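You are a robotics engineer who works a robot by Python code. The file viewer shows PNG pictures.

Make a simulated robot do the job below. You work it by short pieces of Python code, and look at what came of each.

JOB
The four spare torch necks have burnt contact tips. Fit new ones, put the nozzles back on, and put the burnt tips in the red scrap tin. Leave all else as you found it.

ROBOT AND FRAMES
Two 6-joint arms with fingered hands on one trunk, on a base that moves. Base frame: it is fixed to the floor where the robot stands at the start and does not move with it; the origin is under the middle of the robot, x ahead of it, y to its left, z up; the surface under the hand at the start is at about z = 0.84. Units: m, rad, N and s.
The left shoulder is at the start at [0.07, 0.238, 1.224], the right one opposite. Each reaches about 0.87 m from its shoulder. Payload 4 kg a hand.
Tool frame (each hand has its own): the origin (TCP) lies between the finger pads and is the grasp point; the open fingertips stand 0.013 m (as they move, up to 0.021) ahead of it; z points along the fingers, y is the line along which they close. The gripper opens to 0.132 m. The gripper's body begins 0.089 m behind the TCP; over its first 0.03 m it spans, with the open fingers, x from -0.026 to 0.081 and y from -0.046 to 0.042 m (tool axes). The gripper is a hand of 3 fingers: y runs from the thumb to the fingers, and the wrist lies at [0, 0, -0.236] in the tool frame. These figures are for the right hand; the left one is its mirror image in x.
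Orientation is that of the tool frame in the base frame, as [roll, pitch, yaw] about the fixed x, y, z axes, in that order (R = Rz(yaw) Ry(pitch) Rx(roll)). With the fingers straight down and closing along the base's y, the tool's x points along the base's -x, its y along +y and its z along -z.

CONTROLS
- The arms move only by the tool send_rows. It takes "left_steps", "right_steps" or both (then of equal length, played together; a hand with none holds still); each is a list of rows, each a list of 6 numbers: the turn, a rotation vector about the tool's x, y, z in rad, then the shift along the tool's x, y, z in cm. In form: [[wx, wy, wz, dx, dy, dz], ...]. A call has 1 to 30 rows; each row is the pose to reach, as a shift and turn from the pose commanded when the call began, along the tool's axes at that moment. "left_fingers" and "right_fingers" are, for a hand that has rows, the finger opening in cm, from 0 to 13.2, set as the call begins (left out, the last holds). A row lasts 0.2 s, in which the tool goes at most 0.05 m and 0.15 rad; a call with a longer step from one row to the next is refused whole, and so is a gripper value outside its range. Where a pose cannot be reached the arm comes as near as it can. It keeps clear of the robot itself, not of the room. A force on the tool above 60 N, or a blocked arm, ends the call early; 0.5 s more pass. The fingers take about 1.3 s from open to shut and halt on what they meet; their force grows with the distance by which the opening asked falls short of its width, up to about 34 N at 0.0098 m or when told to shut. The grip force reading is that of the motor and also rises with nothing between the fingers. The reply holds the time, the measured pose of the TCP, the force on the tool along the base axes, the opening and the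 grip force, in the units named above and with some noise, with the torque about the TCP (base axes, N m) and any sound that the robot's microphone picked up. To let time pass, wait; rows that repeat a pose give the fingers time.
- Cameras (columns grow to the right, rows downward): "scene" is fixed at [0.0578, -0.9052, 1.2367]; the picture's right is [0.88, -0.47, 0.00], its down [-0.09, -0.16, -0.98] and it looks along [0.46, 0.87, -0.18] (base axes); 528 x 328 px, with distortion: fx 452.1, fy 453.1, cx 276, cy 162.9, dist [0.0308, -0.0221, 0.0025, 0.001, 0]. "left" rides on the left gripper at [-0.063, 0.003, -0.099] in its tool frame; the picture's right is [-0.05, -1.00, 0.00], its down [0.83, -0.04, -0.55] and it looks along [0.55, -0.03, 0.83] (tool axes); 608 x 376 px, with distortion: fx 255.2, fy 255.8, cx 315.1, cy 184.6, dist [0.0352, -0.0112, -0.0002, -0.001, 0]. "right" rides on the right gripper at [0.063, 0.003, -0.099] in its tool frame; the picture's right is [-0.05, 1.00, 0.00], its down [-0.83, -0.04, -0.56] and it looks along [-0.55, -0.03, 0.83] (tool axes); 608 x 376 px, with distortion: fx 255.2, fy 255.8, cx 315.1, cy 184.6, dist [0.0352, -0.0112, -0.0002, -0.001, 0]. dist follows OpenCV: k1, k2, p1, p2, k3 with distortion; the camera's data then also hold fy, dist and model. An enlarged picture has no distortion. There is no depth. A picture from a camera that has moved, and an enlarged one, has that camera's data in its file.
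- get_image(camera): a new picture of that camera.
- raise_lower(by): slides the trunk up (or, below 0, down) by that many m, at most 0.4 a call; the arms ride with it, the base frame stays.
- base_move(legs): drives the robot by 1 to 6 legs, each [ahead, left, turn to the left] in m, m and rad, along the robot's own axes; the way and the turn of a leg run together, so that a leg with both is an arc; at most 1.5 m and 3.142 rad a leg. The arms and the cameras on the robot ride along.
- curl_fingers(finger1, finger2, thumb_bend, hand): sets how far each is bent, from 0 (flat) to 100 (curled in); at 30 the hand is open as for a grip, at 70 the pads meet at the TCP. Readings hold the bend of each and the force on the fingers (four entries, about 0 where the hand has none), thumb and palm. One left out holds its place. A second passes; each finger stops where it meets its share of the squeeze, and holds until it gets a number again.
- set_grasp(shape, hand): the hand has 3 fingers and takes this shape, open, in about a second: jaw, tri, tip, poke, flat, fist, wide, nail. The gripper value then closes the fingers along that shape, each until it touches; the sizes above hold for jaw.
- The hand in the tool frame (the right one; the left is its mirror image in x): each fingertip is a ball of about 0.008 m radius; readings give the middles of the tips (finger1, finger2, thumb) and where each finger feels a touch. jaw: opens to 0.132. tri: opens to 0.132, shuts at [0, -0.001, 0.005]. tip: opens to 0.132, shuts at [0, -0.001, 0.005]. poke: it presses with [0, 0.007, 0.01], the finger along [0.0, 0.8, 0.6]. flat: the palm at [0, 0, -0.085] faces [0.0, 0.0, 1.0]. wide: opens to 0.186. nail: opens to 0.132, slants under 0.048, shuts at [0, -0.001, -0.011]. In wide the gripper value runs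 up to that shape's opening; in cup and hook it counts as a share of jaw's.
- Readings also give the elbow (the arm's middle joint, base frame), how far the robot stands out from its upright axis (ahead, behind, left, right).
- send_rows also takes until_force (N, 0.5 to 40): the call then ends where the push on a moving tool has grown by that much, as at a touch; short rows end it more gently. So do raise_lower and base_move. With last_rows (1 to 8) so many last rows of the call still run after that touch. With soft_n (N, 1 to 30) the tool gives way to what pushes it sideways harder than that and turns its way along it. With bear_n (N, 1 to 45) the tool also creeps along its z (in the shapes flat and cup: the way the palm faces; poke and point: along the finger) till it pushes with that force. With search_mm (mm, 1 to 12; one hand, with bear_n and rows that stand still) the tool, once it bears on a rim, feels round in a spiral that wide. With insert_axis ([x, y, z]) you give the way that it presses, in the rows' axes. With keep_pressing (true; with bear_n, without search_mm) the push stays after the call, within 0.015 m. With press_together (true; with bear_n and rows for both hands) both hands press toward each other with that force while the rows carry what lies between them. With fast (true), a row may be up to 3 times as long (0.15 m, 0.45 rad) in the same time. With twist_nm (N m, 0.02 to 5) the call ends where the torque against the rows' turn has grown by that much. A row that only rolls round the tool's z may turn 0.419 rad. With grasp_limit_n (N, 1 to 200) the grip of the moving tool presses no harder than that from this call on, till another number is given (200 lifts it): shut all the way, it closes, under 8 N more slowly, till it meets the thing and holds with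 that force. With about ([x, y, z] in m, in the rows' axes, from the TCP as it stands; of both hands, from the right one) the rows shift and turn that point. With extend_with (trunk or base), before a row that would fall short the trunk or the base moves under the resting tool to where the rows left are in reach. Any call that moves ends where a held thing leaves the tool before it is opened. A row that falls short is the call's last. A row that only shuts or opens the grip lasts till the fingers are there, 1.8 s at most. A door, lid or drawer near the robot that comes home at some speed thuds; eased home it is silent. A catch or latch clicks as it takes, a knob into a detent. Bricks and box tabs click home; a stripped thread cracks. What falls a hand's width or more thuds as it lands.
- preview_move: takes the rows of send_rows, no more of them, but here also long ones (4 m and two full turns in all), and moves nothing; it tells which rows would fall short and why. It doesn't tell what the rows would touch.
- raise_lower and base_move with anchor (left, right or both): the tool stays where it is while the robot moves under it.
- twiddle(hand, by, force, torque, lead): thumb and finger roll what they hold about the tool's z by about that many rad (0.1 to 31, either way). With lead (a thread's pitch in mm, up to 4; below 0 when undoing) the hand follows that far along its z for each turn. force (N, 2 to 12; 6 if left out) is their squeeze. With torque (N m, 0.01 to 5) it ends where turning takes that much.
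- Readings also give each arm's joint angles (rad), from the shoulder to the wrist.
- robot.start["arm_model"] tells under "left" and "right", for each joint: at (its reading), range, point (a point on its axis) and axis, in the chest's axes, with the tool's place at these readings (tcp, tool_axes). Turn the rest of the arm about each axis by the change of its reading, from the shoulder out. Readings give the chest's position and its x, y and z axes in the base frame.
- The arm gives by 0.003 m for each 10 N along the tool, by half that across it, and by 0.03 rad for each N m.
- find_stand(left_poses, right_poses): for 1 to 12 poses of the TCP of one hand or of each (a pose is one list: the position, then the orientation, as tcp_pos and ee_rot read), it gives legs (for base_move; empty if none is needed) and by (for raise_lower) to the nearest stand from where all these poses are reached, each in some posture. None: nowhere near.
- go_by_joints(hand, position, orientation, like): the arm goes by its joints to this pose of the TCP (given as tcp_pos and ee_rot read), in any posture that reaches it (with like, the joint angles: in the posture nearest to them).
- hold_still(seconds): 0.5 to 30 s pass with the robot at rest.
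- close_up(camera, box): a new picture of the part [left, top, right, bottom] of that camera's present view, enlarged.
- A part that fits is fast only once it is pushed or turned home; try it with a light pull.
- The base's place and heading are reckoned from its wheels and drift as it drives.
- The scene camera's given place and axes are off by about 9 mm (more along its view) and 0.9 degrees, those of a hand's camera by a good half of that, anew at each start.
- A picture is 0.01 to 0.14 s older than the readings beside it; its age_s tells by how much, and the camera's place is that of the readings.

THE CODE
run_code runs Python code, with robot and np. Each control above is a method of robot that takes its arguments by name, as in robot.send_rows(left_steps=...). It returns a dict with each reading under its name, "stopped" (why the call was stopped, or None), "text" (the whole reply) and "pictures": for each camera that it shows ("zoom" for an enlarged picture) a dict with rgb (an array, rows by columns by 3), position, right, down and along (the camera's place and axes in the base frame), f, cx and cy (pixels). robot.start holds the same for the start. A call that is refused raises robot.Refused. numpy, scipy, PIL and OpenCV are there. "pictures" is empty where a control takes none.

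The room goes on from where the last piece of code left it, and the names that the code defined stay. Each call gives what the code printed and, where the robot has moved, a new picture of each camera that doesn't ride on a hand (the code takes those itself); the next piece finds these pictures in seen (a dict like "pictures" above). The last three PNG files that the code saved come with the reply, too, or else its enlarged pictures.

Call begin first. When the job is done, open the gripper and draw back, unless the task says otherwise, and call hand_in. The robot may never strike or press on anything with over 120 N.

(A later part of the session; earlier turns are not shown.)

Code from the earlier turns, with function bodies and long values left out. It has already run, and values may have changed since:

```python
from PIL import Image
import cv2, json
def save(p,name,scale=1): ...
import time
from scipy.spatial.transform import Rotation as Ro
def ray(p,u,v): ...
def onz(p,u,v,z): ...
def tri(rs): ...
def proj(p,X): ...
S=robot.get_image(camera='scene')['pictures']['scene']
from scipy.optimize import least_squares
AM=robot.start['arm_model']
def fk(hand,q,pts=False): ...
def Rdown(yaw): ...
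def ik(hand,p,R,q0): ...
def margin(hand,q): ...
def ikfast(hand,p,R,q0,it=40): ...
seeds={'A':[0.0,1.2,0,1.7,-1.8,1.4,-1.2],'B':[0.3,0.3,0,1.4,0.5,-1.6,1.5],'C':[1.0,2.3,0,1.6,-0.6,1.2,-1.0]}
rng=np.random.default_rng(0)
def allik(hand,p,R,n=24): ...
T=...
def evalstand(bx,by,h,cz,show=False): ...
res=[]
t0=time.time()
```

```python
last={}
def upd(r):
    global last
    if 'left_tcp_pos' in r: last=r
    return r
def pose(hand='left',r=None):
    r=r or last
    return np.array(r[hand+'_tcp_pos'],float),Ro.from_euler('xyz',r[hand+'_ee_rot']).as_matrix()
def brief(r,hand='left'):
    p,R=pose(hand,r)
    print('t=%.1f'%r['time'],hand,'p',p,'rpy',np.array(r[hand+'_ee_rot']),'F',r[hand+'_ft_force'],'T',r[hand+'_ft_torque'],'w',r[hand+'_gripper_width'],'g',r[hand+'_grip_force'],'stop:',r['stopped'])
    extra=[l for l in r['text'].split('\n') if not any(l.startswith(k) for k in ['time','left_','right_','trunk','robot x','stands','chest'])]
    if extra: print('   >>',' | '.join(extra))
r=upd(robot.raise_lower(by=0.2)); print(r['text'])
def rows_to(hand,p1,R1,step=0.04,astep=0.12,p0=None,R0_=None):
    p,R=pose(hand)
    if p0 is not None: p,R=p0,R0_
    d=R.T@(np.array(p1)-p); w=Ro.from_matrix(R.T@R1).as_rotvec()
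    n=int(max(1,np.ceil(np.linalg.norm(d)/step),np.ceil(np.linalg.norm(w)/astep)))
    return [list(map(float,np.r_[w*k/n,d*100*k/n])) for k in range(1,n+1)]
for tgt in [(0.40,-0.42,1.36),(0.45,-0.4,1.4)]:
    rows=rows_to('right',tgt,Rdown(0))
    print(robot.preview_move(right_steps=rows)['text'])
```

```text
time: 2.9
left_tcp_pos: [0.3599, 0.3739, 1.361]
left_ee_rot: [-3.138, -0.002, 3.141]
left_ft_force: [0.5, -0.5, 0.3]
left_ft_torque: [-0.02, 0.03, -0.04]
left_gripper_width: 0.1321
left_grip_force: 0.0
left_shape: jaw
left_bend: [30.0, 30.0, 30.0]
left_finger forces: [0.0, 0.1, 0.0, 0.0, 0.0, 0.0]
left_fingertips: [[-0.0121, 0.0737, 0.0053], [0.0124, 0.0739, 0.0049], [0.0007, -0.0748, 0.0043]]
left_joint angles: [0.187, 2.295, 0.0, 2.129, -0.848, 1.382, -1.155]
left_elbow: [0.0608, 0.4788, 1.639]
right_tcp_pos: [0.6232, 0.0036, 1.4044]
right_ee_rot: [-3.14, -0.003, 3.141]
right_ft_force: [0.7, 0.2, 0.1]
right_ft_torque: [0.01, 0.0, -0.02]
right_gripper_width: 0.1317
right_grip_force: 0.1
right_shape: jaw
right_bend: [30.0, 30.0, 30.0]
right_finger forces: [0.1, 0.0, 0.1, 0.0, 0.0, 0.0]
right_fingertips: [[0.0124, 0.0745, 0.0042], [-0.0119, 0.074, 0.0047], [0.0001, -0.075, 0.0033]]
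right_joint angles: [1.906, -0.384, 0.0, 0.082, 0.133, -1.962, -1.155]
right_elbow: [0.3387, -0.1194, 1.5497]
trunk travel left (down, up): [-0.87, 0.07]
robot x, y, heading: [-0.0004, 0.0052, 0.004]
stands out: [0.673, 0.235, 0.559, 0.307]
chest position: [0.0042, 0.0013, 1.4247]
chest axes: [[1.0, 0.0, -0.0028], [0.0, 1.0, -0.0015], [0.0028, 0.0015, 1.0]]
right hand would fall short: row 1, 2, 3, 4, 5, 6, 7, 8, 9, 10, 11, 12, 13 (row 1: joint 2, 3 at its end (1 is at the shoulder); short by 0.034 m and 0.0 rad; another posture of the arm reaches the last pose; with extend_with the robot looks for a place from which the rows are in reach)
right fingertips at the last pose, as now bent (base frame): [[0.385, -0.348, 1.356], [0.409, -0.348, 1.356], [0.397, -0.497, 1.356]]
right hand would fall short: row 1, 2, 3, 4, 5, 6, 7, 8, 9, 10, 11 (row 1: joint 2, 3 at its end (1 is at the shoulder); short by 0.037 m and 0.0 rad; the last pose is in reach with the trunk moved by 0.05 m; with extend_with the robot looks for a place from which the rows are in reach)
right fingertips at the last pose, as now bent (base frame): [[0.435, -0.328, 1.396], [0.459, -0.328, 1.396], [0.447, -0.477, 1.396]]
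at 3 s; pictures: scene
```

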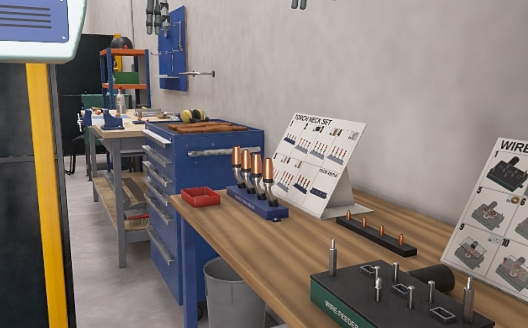

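```python
ch=np.array(last['chest position'])
sol=allik('right',np.array([0.36,-0.40,1.36])-ch,Rdown(0),40)
for q in sol: print(q.round(2),round(margin('right',q),2),(fk('right',q,True)[2][3]+ch).round(2))
q=max([q for q in sol if q[5]<0] or sol,key=lambda q:margin('right',q))
try:
    r=upd(robot.go_by_joints(hand='right',position=[0.36,-0.40,1.36],orientation=[np.pi,0,np.pi],like=list(map(float,q)))); print(r['text'])
except robot.Refused as e: print('refused',e)
```

```text
[ 0.22  2.14  0.    2.08  2.17 -1.51 -1.14] 0.42 [ 0.06 -0.51  1.6 ]
[ 0.22  2.14  0.    2.08 -0.97  1.5   2.  ] 0.42 [ 0.06 -0.51  1.6 ]
time: 10.5
left_tcp_pos: [0.3589, 0.3726, 1.3628]
left_ee_rot: [-3.14, -0.002, 3.141]
left_ft_force: [0.0, 0.9, -0.2]
left_ft_torque: [-0.02, 0.03, -0.01]
left_gripper_width: 0.1321
left_grip_force: 0.2
left_shape: jaw
left_bend: [30.0, 30.0, 30.0]
left_finger forces: [0.0, 0.0, 0.0, 0.0, 0.1, 0.0]
left_fingertips: [[-0.0121, 0.0737, 0.0053], [0.0124, 0.0739, 0.0049], [0.0007, -0.0748, 0.0043]]
left_joint angles: [0.183, 2.302, 0.0, 2.121, -0.841, 1.381, -1.164]
left_elbow: [0.0602, 0.4773, 1.6379]
right_tcp_pos: [0.3592, -0.401, 1.3599]
right_ee_rot: [3.14, -0.001, -3.138]
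right_ft_force: [-0.3, -0.2, 0.6]
right_ft_torque: [-0.01, 0.0, -0.03]
right_gripper_width: 0.1318
right_grip_force: 0.1
right_shape: jaw
right_bend: [30.0, 30.0, 30.0]
right_finger forces: [0.0, 0.0, 0.0, 0.0, 0.1, 0.1]
right_fingertips: [[0.0124, 0.0745, 0.0042], [-0.0119, 0.074, 0.0047], [0.0001, -0.075, 0.0033]]
right_joint angles: [0.227, 2.142, 0.0, 2.079, 2.18, -1.511, -1.152]
right_elbow: [0.0592, -0.5071, 1.6012]
trunk travel left (down, up): [-0.87, 0.07]
robot x, y, heading: [-0.0004, 0.0052, 0.004]
stands out: [0.446, 0.235, 0.555, 0.587]
chest position: [0.0025, 0.0005, 1.4245]
chest axes: [[1.0, 0.0, -0.0013], [0.0, 1.0, 0.0002], [0.0013, -0.0002, 1.0]]
at 10 s; pictures: scene
```

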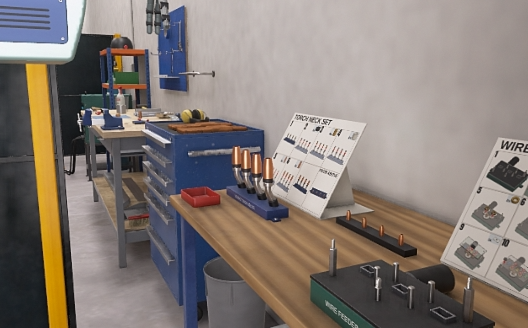

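```python
def move(hand,p1,R1,step=0.04,astep=0.12,hold=0,**kw):
    rows=rows_to(hand,p1,R1,step,astep)
    rows+= [rows[-1]]*hold
    assert len(rows)<=30,len(rows)
    return upd(robot.send_rows(**{hand+'_steps':rows},**kw))
def pic(cam): return robot.get_image(camera=cam)['pictures'][cam]
def zoom(cam,box): return robot.close_up(camera=cam,box=[float(b) for b in box])['pictures']['zoom']
p,R=pose('right')
R1=R@Ro.from_euler('y',0.6).as_matrix()
print(R1@np.array([-0.55,-0.03,0.83]))
print(robot.preview_move(right_steps=rows_to('right',p,R1))['text'])
A=pic('right'); save(A,'a.png',1.5)
B=pic('left'); save(B,'b.png',1.5)
```

```text
[-0.0156 -0.0285 -0.9956]
right hand would fall short: row 5 (row 5: joint 2 at its end (1 is at the shoulder); short by 0.001 m and 0.105 rad; no clear posture reaches the last pose from here; it does with the base 0.1 m ahead and 0.0 to the left; it does with the tool turned by [0.157, 0.192, -0.105] rad about the base axes; with extend_with the robot looks for a place from which the rows are in reach)
right fingertips at the last pose, as now bent (base frame): [[0.347, -0.326, 1.363], [0.367, -0.326, 1.349], [0.358, -0.475, 1.357]]
at 10 s; pictures: scene, a.png, b.png
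```

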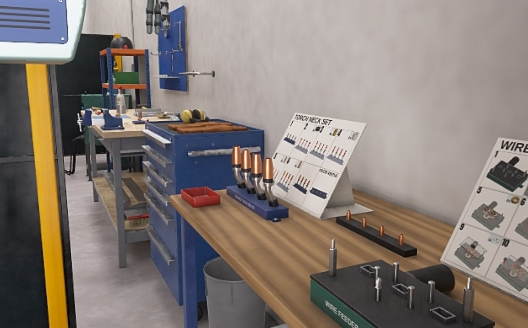

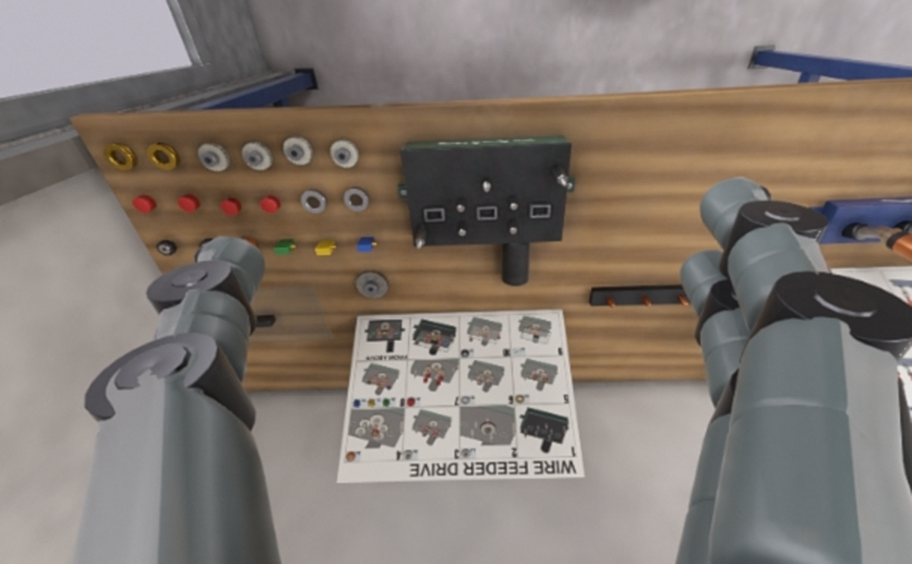

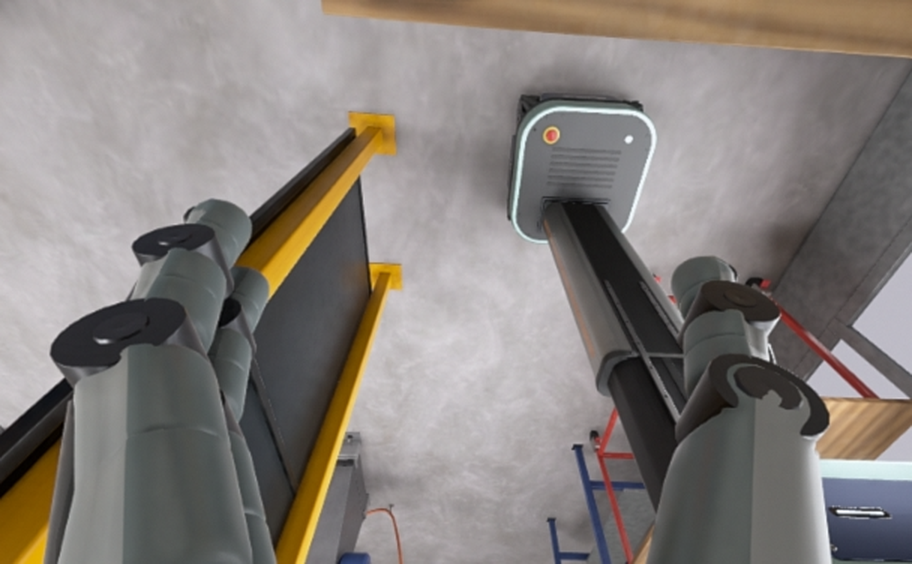

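```python
print(onz(A,305/1.5,78/1.5,0),onz(A,762/1.5,57/1.5,0),onz(B,755/1.5,285/1.5,0.1),onz(B,580/1.5,97/1.5,0.1))
r=upd(robot.base_move(legs=[[0.0,-0.235,0.0],[0.21,0,0]])); print(r['text'])
B=pic('left'); save(B,'b.png',1.5)
```

```text
[ 0.4373 -0.9665  0.    ] [0.4526 0.5448 0.    ] [-0.4706 -0.8864  0.1   ] [0.2285 0.0138 0.1   ]
time: 14.1
left_tcp_pos: [0.5696, 0.1324, 1.3622]
left_ee_rot: [-3.141, -0.006, 3.139]
left_ft_force: [0.3, -0.5, 0.2]
left_ft_torque: [0.0, 0.0, 0.01]
left_gripper_width: 0.1321
left_grip_force: 0.0
left_shape: jaw
left_bend: [30.0, 30.0, 30.0]
left_finger forces: [0.1, 0.0, 0.0, 0.0, 0.0, 0.1]
left_fingertips: [[-0.0121, 0.0737, 0.0053], [0.0124, 0.0739, 0.0049], [0.0007, -0.0748, 0.0043]]
left_joint angles: [0.182, 2.302, 0.0, 2.121, -0.84, 1.381, -1.164]
left_elbow: [0.2654, 0.24, 1.6421]
right_tcp_pos: [0.5665, -0.64, 1.3596]
right_ee_rot: [3.141, -0.005, 3.141]
right_ft_force: [0.7, 0.5, 0.0]
right_ft_torque: [-0.01, 0.01, -0.03]
right_gripper_width: 0.1318
right_grip_force: 0.1
right_shape: jaw
right_bend: [30.0, 30.0, 30.0]
right_finger forces: [0.0, 0.0, 0.1, 0.1, 0.0, 0.0]
right_fingertips: [[0.0124, 0.0745, 0.0042], [-0.0119, 0.074, 0.0047], [0.0001, -0.075, 0.0033]]
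right_joint angles: [0.225, 2.143, 0.0, 2.077, 2.18, -1.511, -1.152]
right_elbow: [0.2659, -0.7458, 1.598]
trunk travel left (down, up): [-0.869, 0.071]
robot x, y, heading: [0.2084, -0.2395, -0.008]
stands out: [0.449, 0.243, 0.555, 0.587]
chest position: [0.2112, -0.2378, 1.4232]
chest axes: [[1.0, -0.0044, -0.0033], [0.0044, 1.0, 0.0002], [0.0033, -0.0002, 1.0]]
at 14 s; pictures: scene, b.png
```

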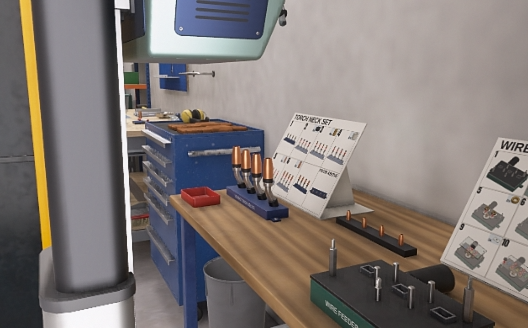

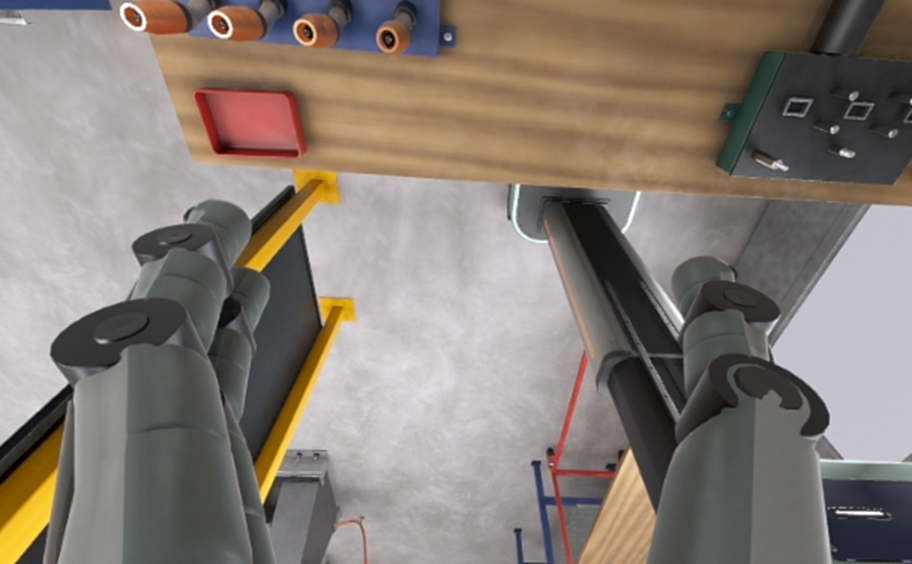

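```python
def rel(p,R):
    ch=np.array(last['chest position']); C=np.array(last['chest axes']).T
    return C.T@(np.array(p)-ch),C.T@R
def qfor(p,R,q0=[0.3,0.9,0,1.4,0.9,-1.6,0]):
    a,b=rel(p,R); q,e=ikfast('left',a,b,q0,60); return q,e,margin('left',q)
YAW=-np.pi/2
for p in [(0.6,0.35,1.22),(0.6,0.3,1.2),(0.6,0.25,1.15),(0.61,0.21,1.1),(0.61,0.21,1.0),(0.61,0.43,1.0),(0.61,0.43,1.1),(0.52,0.49,0.87),(0.77,0.045,0.87),(0.77,-0.157,0.87),(0.77,-0.157,0.95),(0.77,0.045,1.0),(0.7,0.1,1.05),(0.5,0.2,0.88)]:
    q,e,m=qfor(p,Rdown(YAW)); print(p,q.round(2),round(e,4),round(m,2))
def rpy(R): return list(map(float,Ro.from_matrix(R).as_euler('xyz')))
p=(0.6,0.35,1.22); q,e,m=qfor(p,Rdown(YAW))
try:
    r=upd(robot.go_by_joints(hand='left',position=list(p),orientation=rpy(Rdown(YAW)),like=list(map(float,q)))); print(r['text'])
except robot.Refused as e: print('refused',e)
B=pic('left'); save(B,'b.png',2)
```

```text
(0.6, 0.35, 1.22) [-0.02  1.72  0.    1.63  1.73 -1.55  0.06] 0.0426 0.45
(0.6, 0.3, 1.2) [-0.04  1.69  0.    1.8   1.69 -1.53  0.23] 0.0406 0.48
(0.6, 0.25, 1.15) [-0.03  1.43  0.    1.93  1.43 -1.6   0.36] 0.0229 0.41
(0.61, 0.21, 1.1) [-0.03  1.22  0.    1.97  1.24 -1.67  0.38] 0.0 0.34
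(0.61, 0.21, 1.0) [-0.07  0.92  0.    1.83  0.92 -1.66  0.21] 0.0 0.35
(0.61, 0.43, 1.0) [ 0.16  1.07  0.    1.08  1.05 -1.49 -0.42] 0.0001 0.52
(0.61, 0.43, 1.1) [ 0.09  1.3   0.    1.25  1.29 -1.58 -0.31] 0.0 0.43
(0.52, 0.49, 0.87) [ 0.28  0.92  0.    0.45  0.99 -1.16 -0.9 ] 0.0001 0.42
(0.77, 0.045, 0.87) [ 0.5   0.09  0.    1.    0.09 -1.5  -0.05] 0.0 0.5
(0.77, -0.157, 0.87) [ 0.56 -0.28  0.    0.84 -0.24 -1.43  0.19] 0.0001 0.12
(0.77, -0.157, 0.95) [ 0.53 -0.33  0.    1.15 -0.28 -1.69  0.14] 0.0 0.08
(0.77, 0.045, 1.0) [ 0.52  0.12  0.    1.39  0.11 -1.9  -0.02] 0.0 0.1
(0.7, 0.1, 1.05) [ 0.36  0.36  0.    1.75  0.39 -2.01  0.08] 0.0267 0.0
(0.5, 0.2, 0.88) [-0.5   0.89  0.    1.86  0.8  -1.26  0.24] 0.0001 0.65
refused it found no way there; nothing moved
at 14 s; pictures: scene, b.png
```

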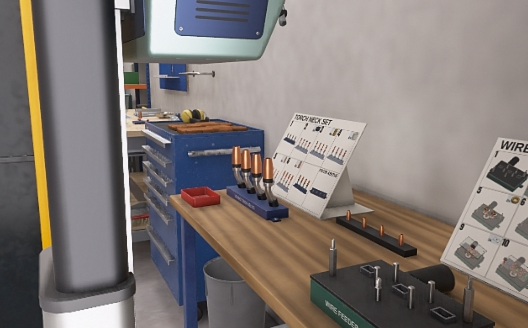

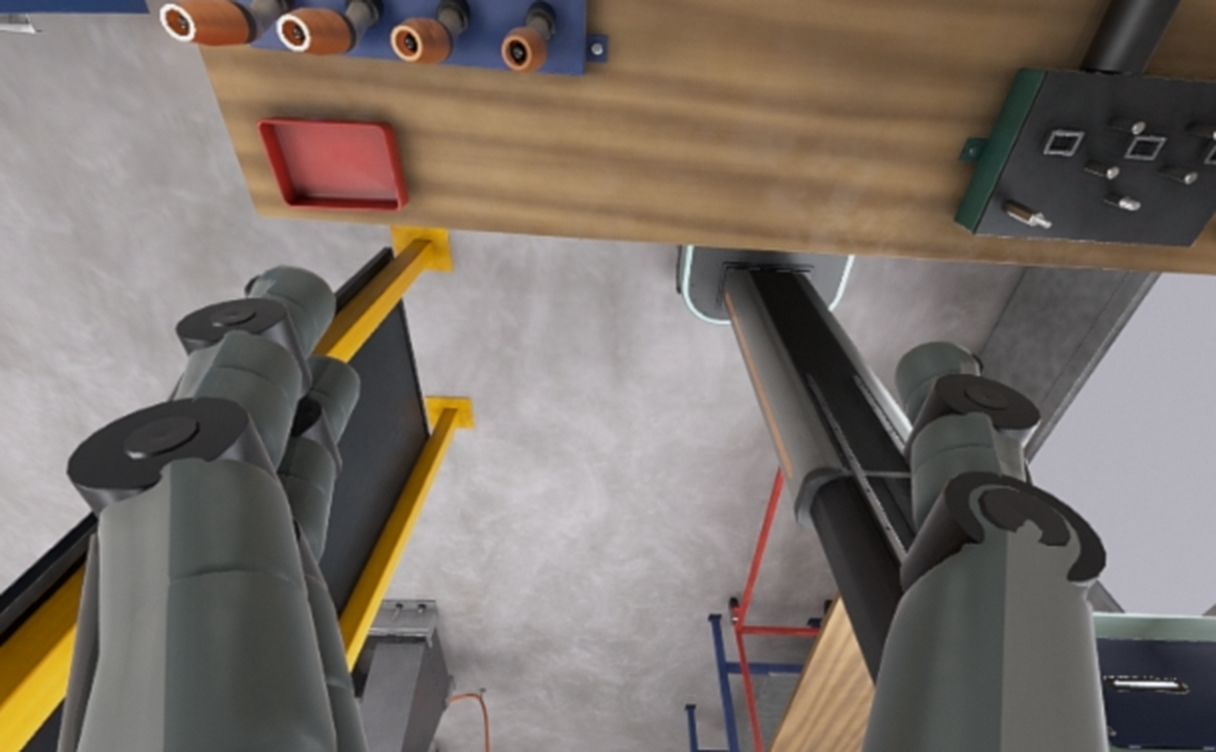

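```python
r=upd(robot.raise_lower(by=0.05)); print(last['chest position'])
for p in [(0.55,0.3,1.17),(0.55,0.3,1.15),(0.58,0.33,1.17),(0.55,0.25,1.15)]:
    q,e,m=qfor(p,Rdown(YAW)); print(p,q.round(2),round(e,4),round(m,2))
p=(0.55,0.3,1.15); q,e,m=qfor(p,Rdown(YAW))
try:
    r=upd(robot.go_by_joints(hand='left',position=list(p),orientation=rpy(Rdown(YAW)),like=list(map(float,q)))); print(r['text'])
except robot.Refused as e: print('refused',e)
B=pic('left'); save(B,'b.png',2)
```

```text
[0.2082, -0.2378, 1.4731]
(0.55, 0.3, 1.17) [-0.31  1.7   0.    1.91  1.62 -1.3   0.35] 0.083 0.6
(0.55, 0.3, 1.15) [-0.36  1.69  0.    1.89  1.6  -1.25  0.33] 0.0784 0.62
(0.58, 0.33, 1.17) [-0.29  1.68  0.    1.74  1.65 -1.3   0.17] 0.0575 0.71
(0.55, 0.25, 1.15) [-0.22  1.42  0.    2.03  1.36 -1.47  0.46] 0.0612 0.48
refused it found no way there; nothing moved
at 15 s; pictures: scene, b.png
```

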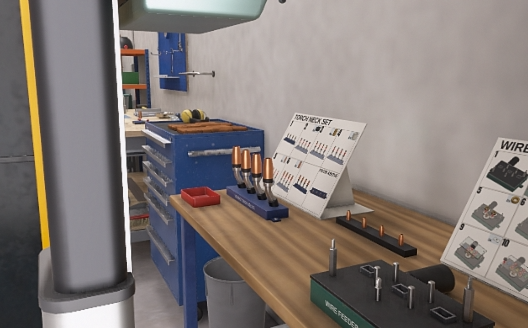

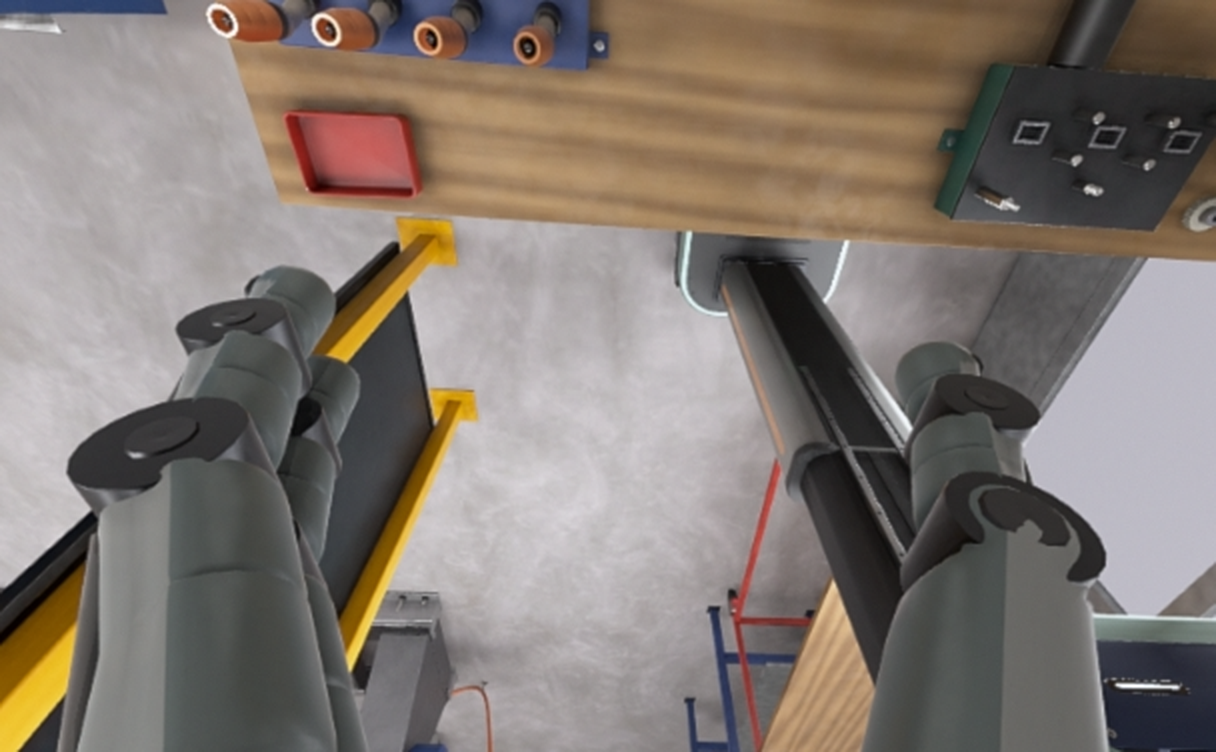

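```python
cands=[]
for x in [0.6,0.63,0.66]:
  for y in [0.25,0.3,0.35,0.4,0.45]:
    for z in [1.14,1.17,1.2]:
        q,e,m=qfor((x,y,z),Rdown(YAW))
        if e<1e-3 and m>0.15: cands.append(((x,y,z),q,m)); print((x,y,z),q.round(2),round(m,2))
```

```text
(0.6, 0.4, 1.14) [-0.2   1.49  0.    1.4   1.53 -1.36 -0.17] 0.64
(0.6, 0.45, 1.14) [ 0.12  1.28  0.    1.16  1.25 -1.57 -0.39] 0.44
(0.6, 0.45, 1.17) [ 0.12  1.34  0.    1.19  1.32 -1.6  -0.37] 0.41
(0.6, 0.45, 1.2) [ 0.13  1.4   0.    1.21  1.37 -1.63 -0.35] 0.38
(0.63, 0.25, 1.14) [ 0.07  1.12  0.    1.79  1.14 -1.74  0.2 ] 0.27
(0.63, 0.25, 1.17) [ 0.11  1.18  0.    1.81  1.21 -1.77  0.23] 0.24
(0.63, 0.25, 1.2) [ 0.15  1.22  0.    1.83  1.27 -1.81  0.25] 0.2
(0.63, 0.3, 1.14) [ 0.05  1.2   0.    1.65  1.21 -1.65  0.08] 0.35
(0.63, 0.3, 1.17) [ 0.07  1.27  0.    1.67  1.28 -1.67  0.1 ] 0.33
(0.63, 0.3, 1.2) [ 0.1   1.33  0.    1.69  1.34 -1.7   0.12] 0.3
(0.63, 0.35, 1.14) [ 0.09  1.22  0.    1.49  1.21 -1.63 -0.07] 0.37
(0.63, 0.35, 1.17) [ 0.11  1.28  0.    1.51  1.28 -1.66 -0.05] 0.35
(0.63, 0.35, 1.2) [ 0.14  1.33  0.    1.53  1.33 -1.7  -0.04] 0.31
(0.63, 0.4, 1.14) [ 0.21  1.18  0.    1.29  1.14 -1.66 -0.26] 0.34
(0.63, 0.4, 1.17) [ 0.23  1.22  0.    1.32  1.18 -1.71 -0.24] 0.3
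(0.63, 0.4, 1.2) [ 0.27  1.26  0.    1.33  1.21 -1.76 -0.23] 0.25
(0.63, 0.45, 1.14) [ 0.4   1.11  0.    1.03  0.98 -1.7  -0.47] 0.31
(0.63, 0.45, 1.17) [ 0.43  1.14  0.    1.07  1.   -1.75 -0.46] 0.25
(0.63, 0.45, 1.2) [ 0.48  1.16  0.    1.09  1.   -1.82 -0.45] 0.19
(0.66, 0.3, 1.14) [ 0.26  1.    0.    1.54  1.   -1.82 -0.02] 0.19
(0.66, 0.35, 1.14) [ 0.31  1.03  0.    1.37  0.99 -1.78 -0.17] 0.23
(0.66, 0.35, 1.17) [ 0.35  1.07  0.    1.4   1.02 -1.84 -0.15] 0.17
(0.66, 0.4, 1.14) [ 0.42  1.02  0.    1.16  0.91 -1.76 -0.35] 0.24
(0.66, 0.4, 1.17) [ 0.46  1.05  0.    1.19  0.93 -1.82 -0.33] 0.18
(0.66, 0.45, 1.14) [ 0.62  0.98  0.    0.88  0.76 -1.73 -0.56] 0.28
(0.66, 0.45, 1.17) [ 0.65  1.01  0.    0.92  0.76 -1.8  -0.55] 0.21
at 15 s; pictures: none, as the robot has not moved
```

```python
p=(0.63,0.3,1.2); q,e,m=qfor(p,Rdown(YAW))
try:
    r=upd(robot.go_by_joints(hand='left',position=list(p),orientation=rpy(Rdown(YAW)),like=list(map(float,q)))); print(r['text'])
except robot.Refused as e: print('refused',e)
B=pic('left'); save(B,'b.png',2)
```

```text
time: 25.4
left_tcp_pos: [0.6298, 0.3011, 1.2003]
left_ee_rot: [-3.141, 0.0, 1.572]
left_ft_force: [-1.1, -0.1, -0.2]
left_ft_torque: [-0.04, 0.0, 0.0]
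left_gripper_width: 0.1321
left_grip_force: 0.1
left_shape: jaw
left_bend: [30.0, 30.0, 30.0]
left_finger forces: [0.0, 0.0, 0.0, 0.1, 0.0, 0.0]
left_fingertips: [[-0.0121, 0.0737, 0.0053], [0.0124, 0.0739, 0.0049], [0.0007, -0.0748, 0.0043]]
left_joint angles: [0.059, 1.391, 0.0, 1.709, 1.4, -1.655, 0.141]
left_elbow: [0.3097, 0.3144, 1.4157]
right_tcp_pos: [0.5637, -0.6394, 1.4101]
right_ee_rot: [3.14, -0.002, 3.139]
right_ft_force: [-0.5, 0.9, 0.0]
right_ft_torque: [-0.02, 0.01, 0.02]
right_gripper_width: 0.1318
right_grip_force: 0.1
right_shape: jaw
right_bend: [30.0, 30.0, 30.0]
right_finger forces: [0.0, 0.0, 0.0, 0.0, 0.1, 0.0]
right_fingertips: [[0.0124, 0.0745, 0.0042], [-0.0119, 0.074, 0.0047], [0.0001, -0.075, 0.0033]]
right_joint angles: [0.227, 2.145, 0.0, 2.077, 2.182, -1.511, -1.154]
right_elbow: [0.2609, -0.744, 1.6483]
trunk travel left (down, up): [-0.919, 0.021]
robot x, y, heading: [0.2083, -0.2395, -0.008]
stands out: [0.504, 0.242, 0.621, 0.585]
chest position: [0.2078, -0.2378, 1.4713]
chest axes: [[1.0, -0.0044, -0.0016], [0.0044, 1.0, -0.0004], [0.0016, 0.0004, 1.0]]
at 25 s; pictures: scene, b.png
```

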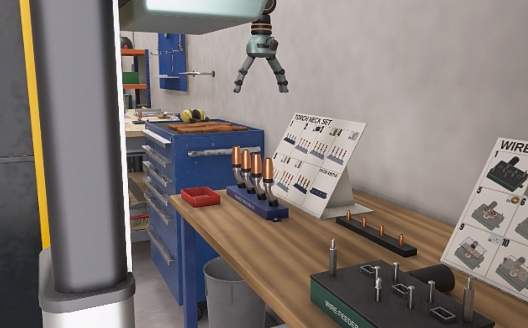

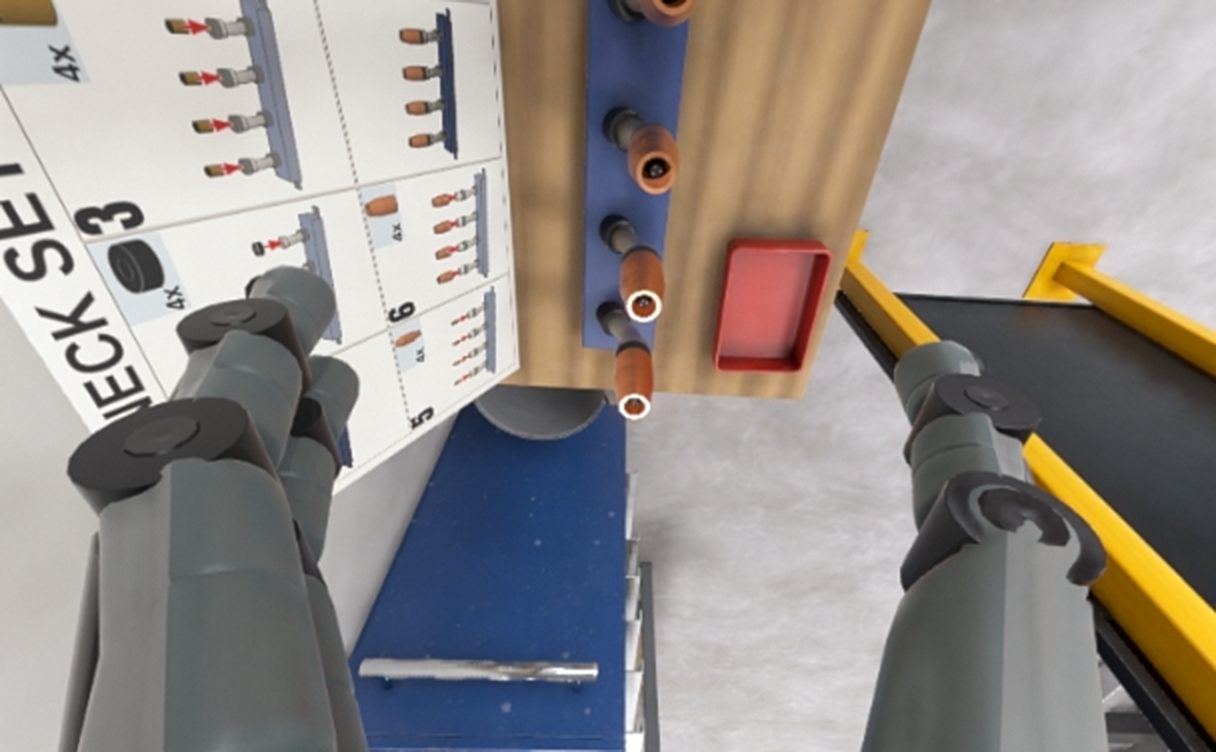

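```python
for u,v in [(655,168),(644,305),(634,406)]: print(onz(B,u/2,v/2,1.015))
r=move('left',(0.61,0.26,1.11),Rdown(YAW),hold=2); brief(r)
B=pic('left'); save(B,'b.png',2)
def zoomat(X,cam='left',k=6,base=None):
    b=base or pic(cam); u,v=proj(b,X); H,W=b['rgb'].shape[:2]
    w,h=W/k/2,H/k/2
    u=np.clip(u,w,W-w);v=np.clip(v,h,H-h)
    return zoom(cam,[u-w,v-h,u+w,v+h])
Z=zoomat((0.605,0.285,1.015),base=B,k=5); save(Z,'z1.png',2)
Z=zoomat((0.605,0.21,1.015),base=B,k=5); save(Z,'z2.png',2)
print({k:v for k,v in Z.items() if k!='rgb'})
print({k:v for k,v in B.items() if k!='rgb'})
```

```text
[0.6175 0.2981 1.015 ]
[0.6178 0.3778 1.015 ]
[0.6194 0.4562 1.015 ]
t=26.6 left p [0.612  0.2572 1.1127] rpy [3.14  0.001 1.571] F [0.1, 1.0, -0.2] T [0.0, 0.01, -0.02] w 0.1321 g 0.0 stop: None
   >> left joints allow a turn about the tool's z of: [3.142, -2.793]
{'position': array([0.6158, 0.1953, 1.2104]), 'right': array([-0.9985, -0.0537,  0.0008]), 'down': array([-0.0443,  0.8322,  0.5528]), 'along': array([-0.0303,  0.5519, -0.8333]), 'f': 1285.3, 'cx': 230.1, 'cy': 902.5, 'age_s': 0.101}
{'position': array([0.6158, 0.1953, 1.2104]), 'right': array([-0.9985, -0.0537,  0.0008]), 'down': array([-0.0443,  0.8322,  0.5528]), 'along': array([-0.0303,  0.5519, -0.8333]), 'f': 255.2, 'cx': 315.1, 'cy': 184.6, 'fy': 255.8, 'dist': array([ 0.0352, -0.0112, -0.0002, -0.001 ,  0.    ]), 'model': 'radial', 'age_s': 0.101}
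at 27 s; pictures: scene, b.png, z1.png, z2.png
```

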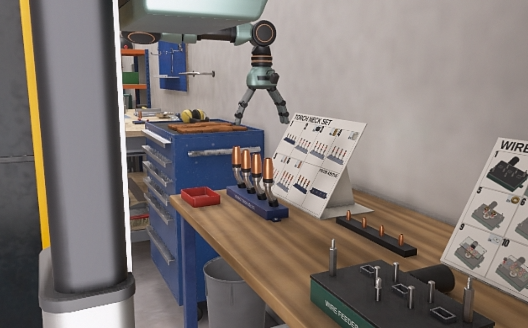

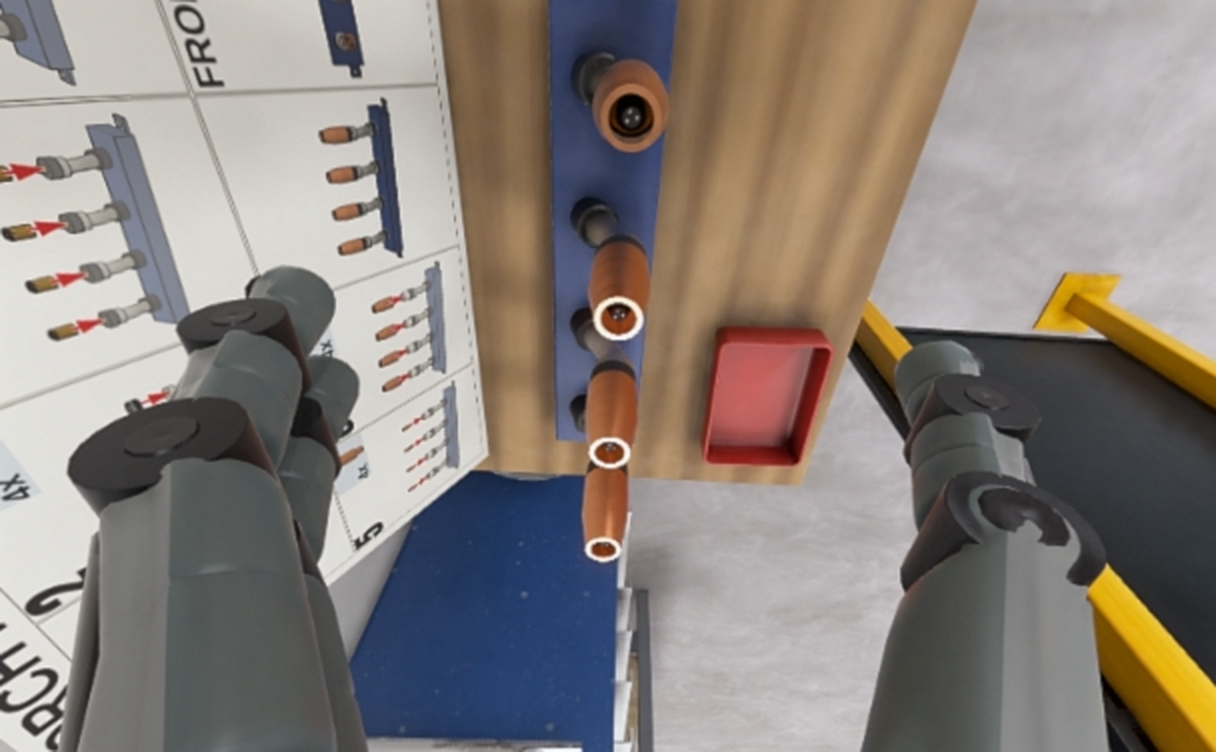

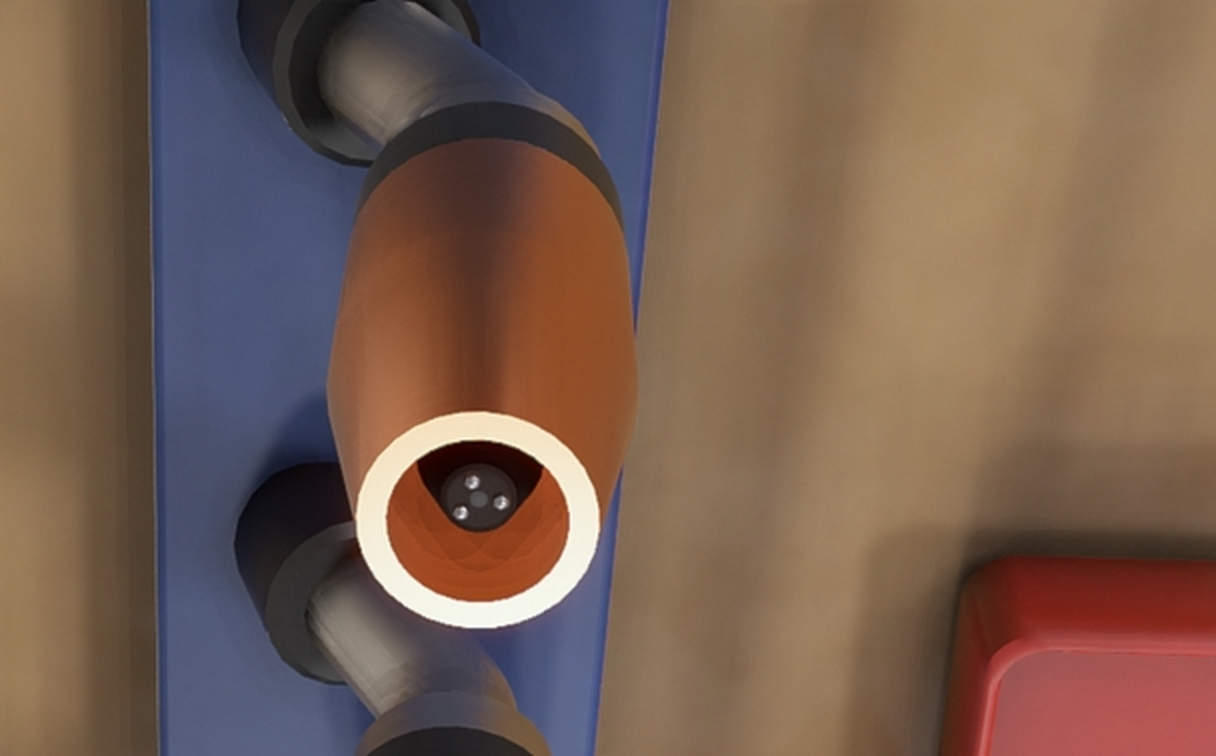

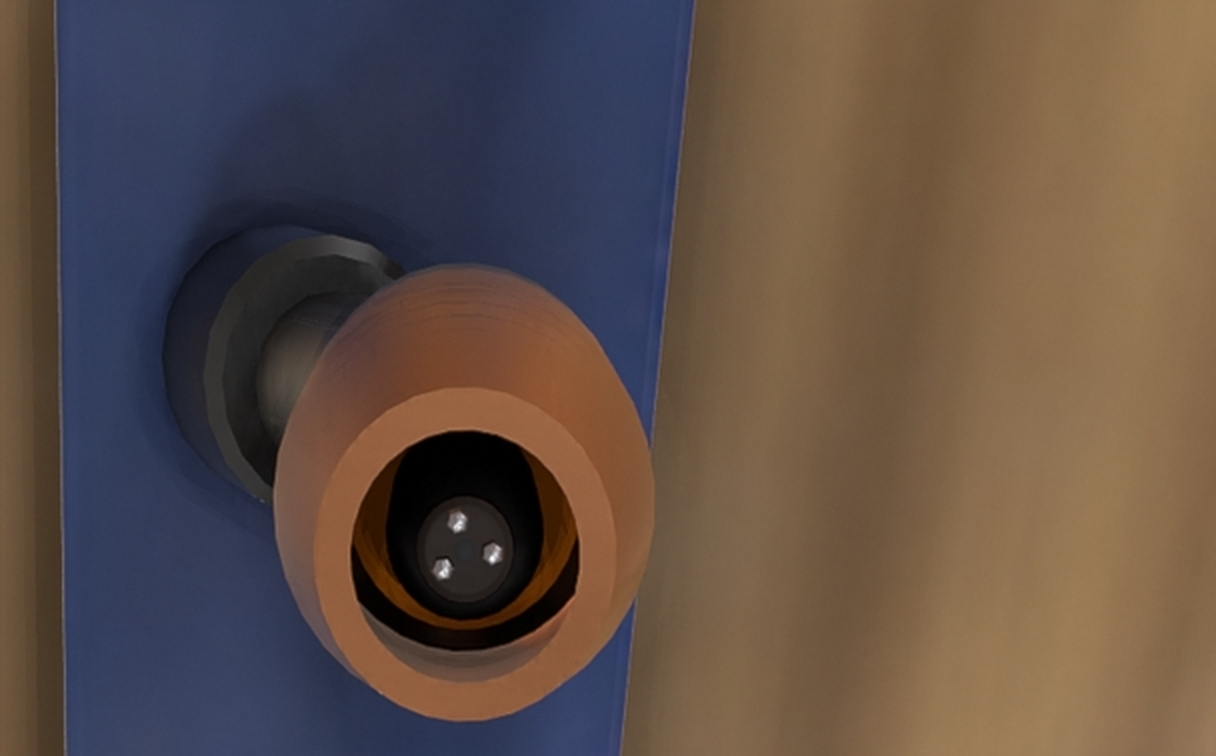

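```python
for i in range(8):
    r=upd(robot.hold_still(seconds=0.5)); b=pic('left')
    print(r['time'],r['left_tcp_pos'],r['left_ee_rot'],r['left_ft_force'],r['chest position'],b['position'],b['along'])
print(repr(r['left_tcp_pos']),repr(r['left_ee_rot']),repr(b['along']))
print(robot.get_image(camera='left').keys())
```

```text
27.1 [0.6119, 0.2575, 1.1127] [-3.141, 0.004, 1.572] [-0.7, 1.0, 0.1] [0.2077, -0.2379, 1.4712] [0.6158 0.1957 1.2104] [-0.031   0.5514 -0.8336]
27.6 [0.6119, 0.2576, 1.1128] [3.141, 0.002, 1.572] [0.4, 0.1, 0.4] [0.2077, -0.2379, 1.4712] [0.6158 0.1957 1.2105] [-0.0309  0.5515 -0.8335]
28.1 [0.6119, 0.2576, 1.1128] [3.141, 0.002, 1.57] [0.2, 0.9, -0.3] [0.2077, -0.238, 1.4712] [0.6158 0.1957 1.2105] [-0.0308  0.5515 -0.8335]
28.6 [0.6119, 0.2576, 1.1128] [3.141, 0.004, 1.572] [0.2, -0.3, 0.7] [0.2077, -0.238, 1.4712] [0.6158 0.1957 1.2105] [-0.0309  0.5515 -0.8336]
29.1 [0.6119, 0.2575, 1.1128] [3.141, 0.004, 1.572] [-0.2, 0.1, -1.1] [0.2077, -0.2379, 1.4712] [0.6158 0.1957 1.2105] [-0.0309  0.5514 -0.8336]
29.6 [0.6119, 0.2575, 1.1128] [3.141, 0.004, 1.572] [1.2, -0.6, 0.5] [0.2077, -0.238, 1.4712] [0.6158 0.1957 1.2105] [-0.0309  0.5514 -0.8336]
30.1 [0.6119, 0.2575, 1.1128] [3.141, 0.004, 1.572] [0.3, -0.9, 0.9] [0.2077, -0.238, 1.4712] [0.6158 0.1957 1.2105] [-0.0309  0.5515 -0.8336]
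30.6 [0.6119, 0.2575, 1.1128] [3.141, 0.004, 1.572] [0.0, 0.9, 0.8] [0.2077, -0.238, 1.4712] [0.6158 0.1957 1.2105] [-0.0309  0.5515 -0.8336]
[0.6119, 0.2575, 1.1128] [3.141, 0.004, 1.572] array([-0.0309,  0.5515, -0.8336])
dict_keys(['stopped', 'text', 'taken', 'pictures'])
at 31 s; pictures: scene
```

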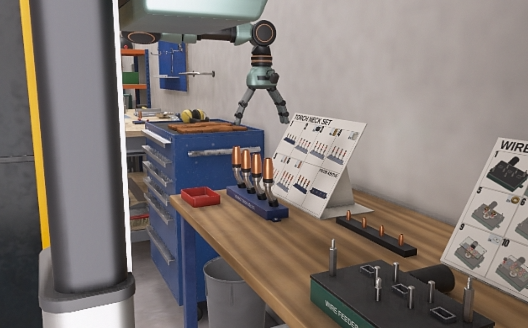

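```python
from scipy import ndimage as ndi, signal
def rectify(p,c,half=0.02,res=1e-4):
    n=int(half/res); g=np.arange(-n,n+1)*res
    X,Y=np.meshgrid(c[0]+g,c[1]+g)   # col->x,row->y
    Q=np.stack([X,Y,np.full_like(X,c[2])],-1)-p['position']
    z=Q@p['along']; u=p['cx']+p['f']*(Q@p['right'])/z; v=p['cy']+p['f']*(Q@p['down'])/z
    im=cv2.remap(np.asarray(p['rgb']).astype(np.float32),u.astype(np.float32),v.astype(np.float32),cv2.INTER_LINEAR,borderMode=cv2.BORDER_REPLICATE)
    return im,n,res
def findring(p,c,radii,search=0.008,res=1e-4,scales=(0.94,0.97,1,1.03,1.06)):
    im,n,res=rectify(p,c,max(radii)*1.15+search,res)
    g=np.sqrt(np.clip(im,0,255)+5)
    gx=ndi.gaussian_filter(g,(1.2,1.2,0),order=(0,1,0)); gy=ndi.gaussian_filter(g,(1.2,1.2,0),order=(1,0,0))
    mag=np.sqrt((gx**2+gy**2).sum(-1)); w=1/(mag+0.15)**1.5
    Jxx=(gx*gx).sum(-1)*w;Jyy=(gy*gy).sum(-1)*w;Jxy=(gx*gy).sum(-1)*w
    best=None
    for s in scales:
        m=int(max(radii)*s/res)+5; yy,xx=np.mgrid[-m:m+1,-m:m+1]; rr=np.hypot(xx,yy)+1e-6
        K=sum(np.exp(-0.5*((rr-r*s/res)/1.5)**2)/(r*s) for r in radii)
        sc=signal.fftconvolve(Jxx,K*(xx*xx-0.5*yy*yy)/rr**2,'same')+signal.fftconvolve(Jyy,K*(yy*yy-0.5*xx*xx)/rr**2,'same')+3*signal.fftconvolve(Jxy,K*xx*yy/rr**2,'same')
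        k=int(search/res); sub=sc[n-k:n+k+1,n-k:n+k+1]; i,j=np.unravel_index(sub.argmax(),sub.shape)
        if best is None or sub.max()>best[0]: best=(sub.max(),j-k,i-k,s)
    _,dx,dy,s=best
    # refine: edge points along spokes, robust circle fit
    th=np.linspace(0,2*np.pi,120,endpoint=False); pts=[]
    for ri,r in enumerate(radii):
        t=r*s/res+np.arange(-4,4.01,0.25)
        xs=n+dx+np.outer(np.cos(th),t); ys=n+dy+np.outer(np.sin(th),t)
        mm=ndi.map_coordinates(mag,[ys,xs],order=1); k=mm.argmax(1)
        for a in range(len(th)):
            if 0<k[a]<len(t)-1: pts.append((xs[a,k[a]],ys[a,k[a]],ri))
    pts=np.array(pts)
    f=lambda x:np.hypot(pts[:,0]-x[0],pts[:,1]-x[1])-x[2:][pts[:,2].astype(int)]
    o=least_squares(f,[n+dx,n+dy]+[r*s/res for r in radii],loss='cauchy',f_scale=0.7)
    C=np.array([c[0]+(o.x[0]-n)*res,c[1]+(o.x[1]-n)*res,c[2]])
    vis=np.clip(im,0,255).astype(np.uint8).copy()
    for r in o.x[2:]:
        for a in th[::4]: cv2.circle(vis,(int(round(o.x[0]+r*np.cos(a))),int(round(o.x[1]+r*np.sin(a)))),1,(0,255,0),-1)
    q=(np.abs(o.fun)<1.2).sum()/(len(th)*len(radii))
    return C,o.x[2:]*res,q,vis
def sheet(ims,name,cols=4,size=300):
    ims=[cv2.resize(i,(size,int(size*i.shape[0]/i.shape[1])),interpolation=cv2.INTER_AREA) for i in ims]
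    h=max(i.shape[0] for i in ims); rows=(len(ims)+cols-1)//cols
    out=np.zeros((rows*h,cols*size,3),np.uint8)
    for k,i in enumerate(ims): out[(k//cols)*h:(k//cols)*h+i.shape[0],(k%cols)*size:(k%cols+1)*size]=i
    Image.fromarray(out).save(name)
NZ=np.array([[0.617,0.22,1.015],[0.6175,0.298,1.015],[0.618,0.377,1.015],[0.619,0.456,1.015]])
B=pic('left'); ims=[]
for X in NZ:
    Z=zoomat(X,base=B); C,rr,q,vis=findring(Z,X,[0.0078,0.0104]); print(C,rr*1000,q); ims.append(vis)
sheet(ims,'s.png')
```

```text
[0.614  0.2217 1.015 ] [ 7.8762 10.4473] 0.9333333333333333
[0.6153 0.2992 1.015 ] [ 7.8278 10.4994] 1.0
[0.6166 0.3766 1.015 ] [ 7.8058 10.501 ] 1.0
[0.6179 0.454  1.015 ] [ 7.7782 10.5124] 0.9958333333333333
at 31 s; pictures: s.png
```

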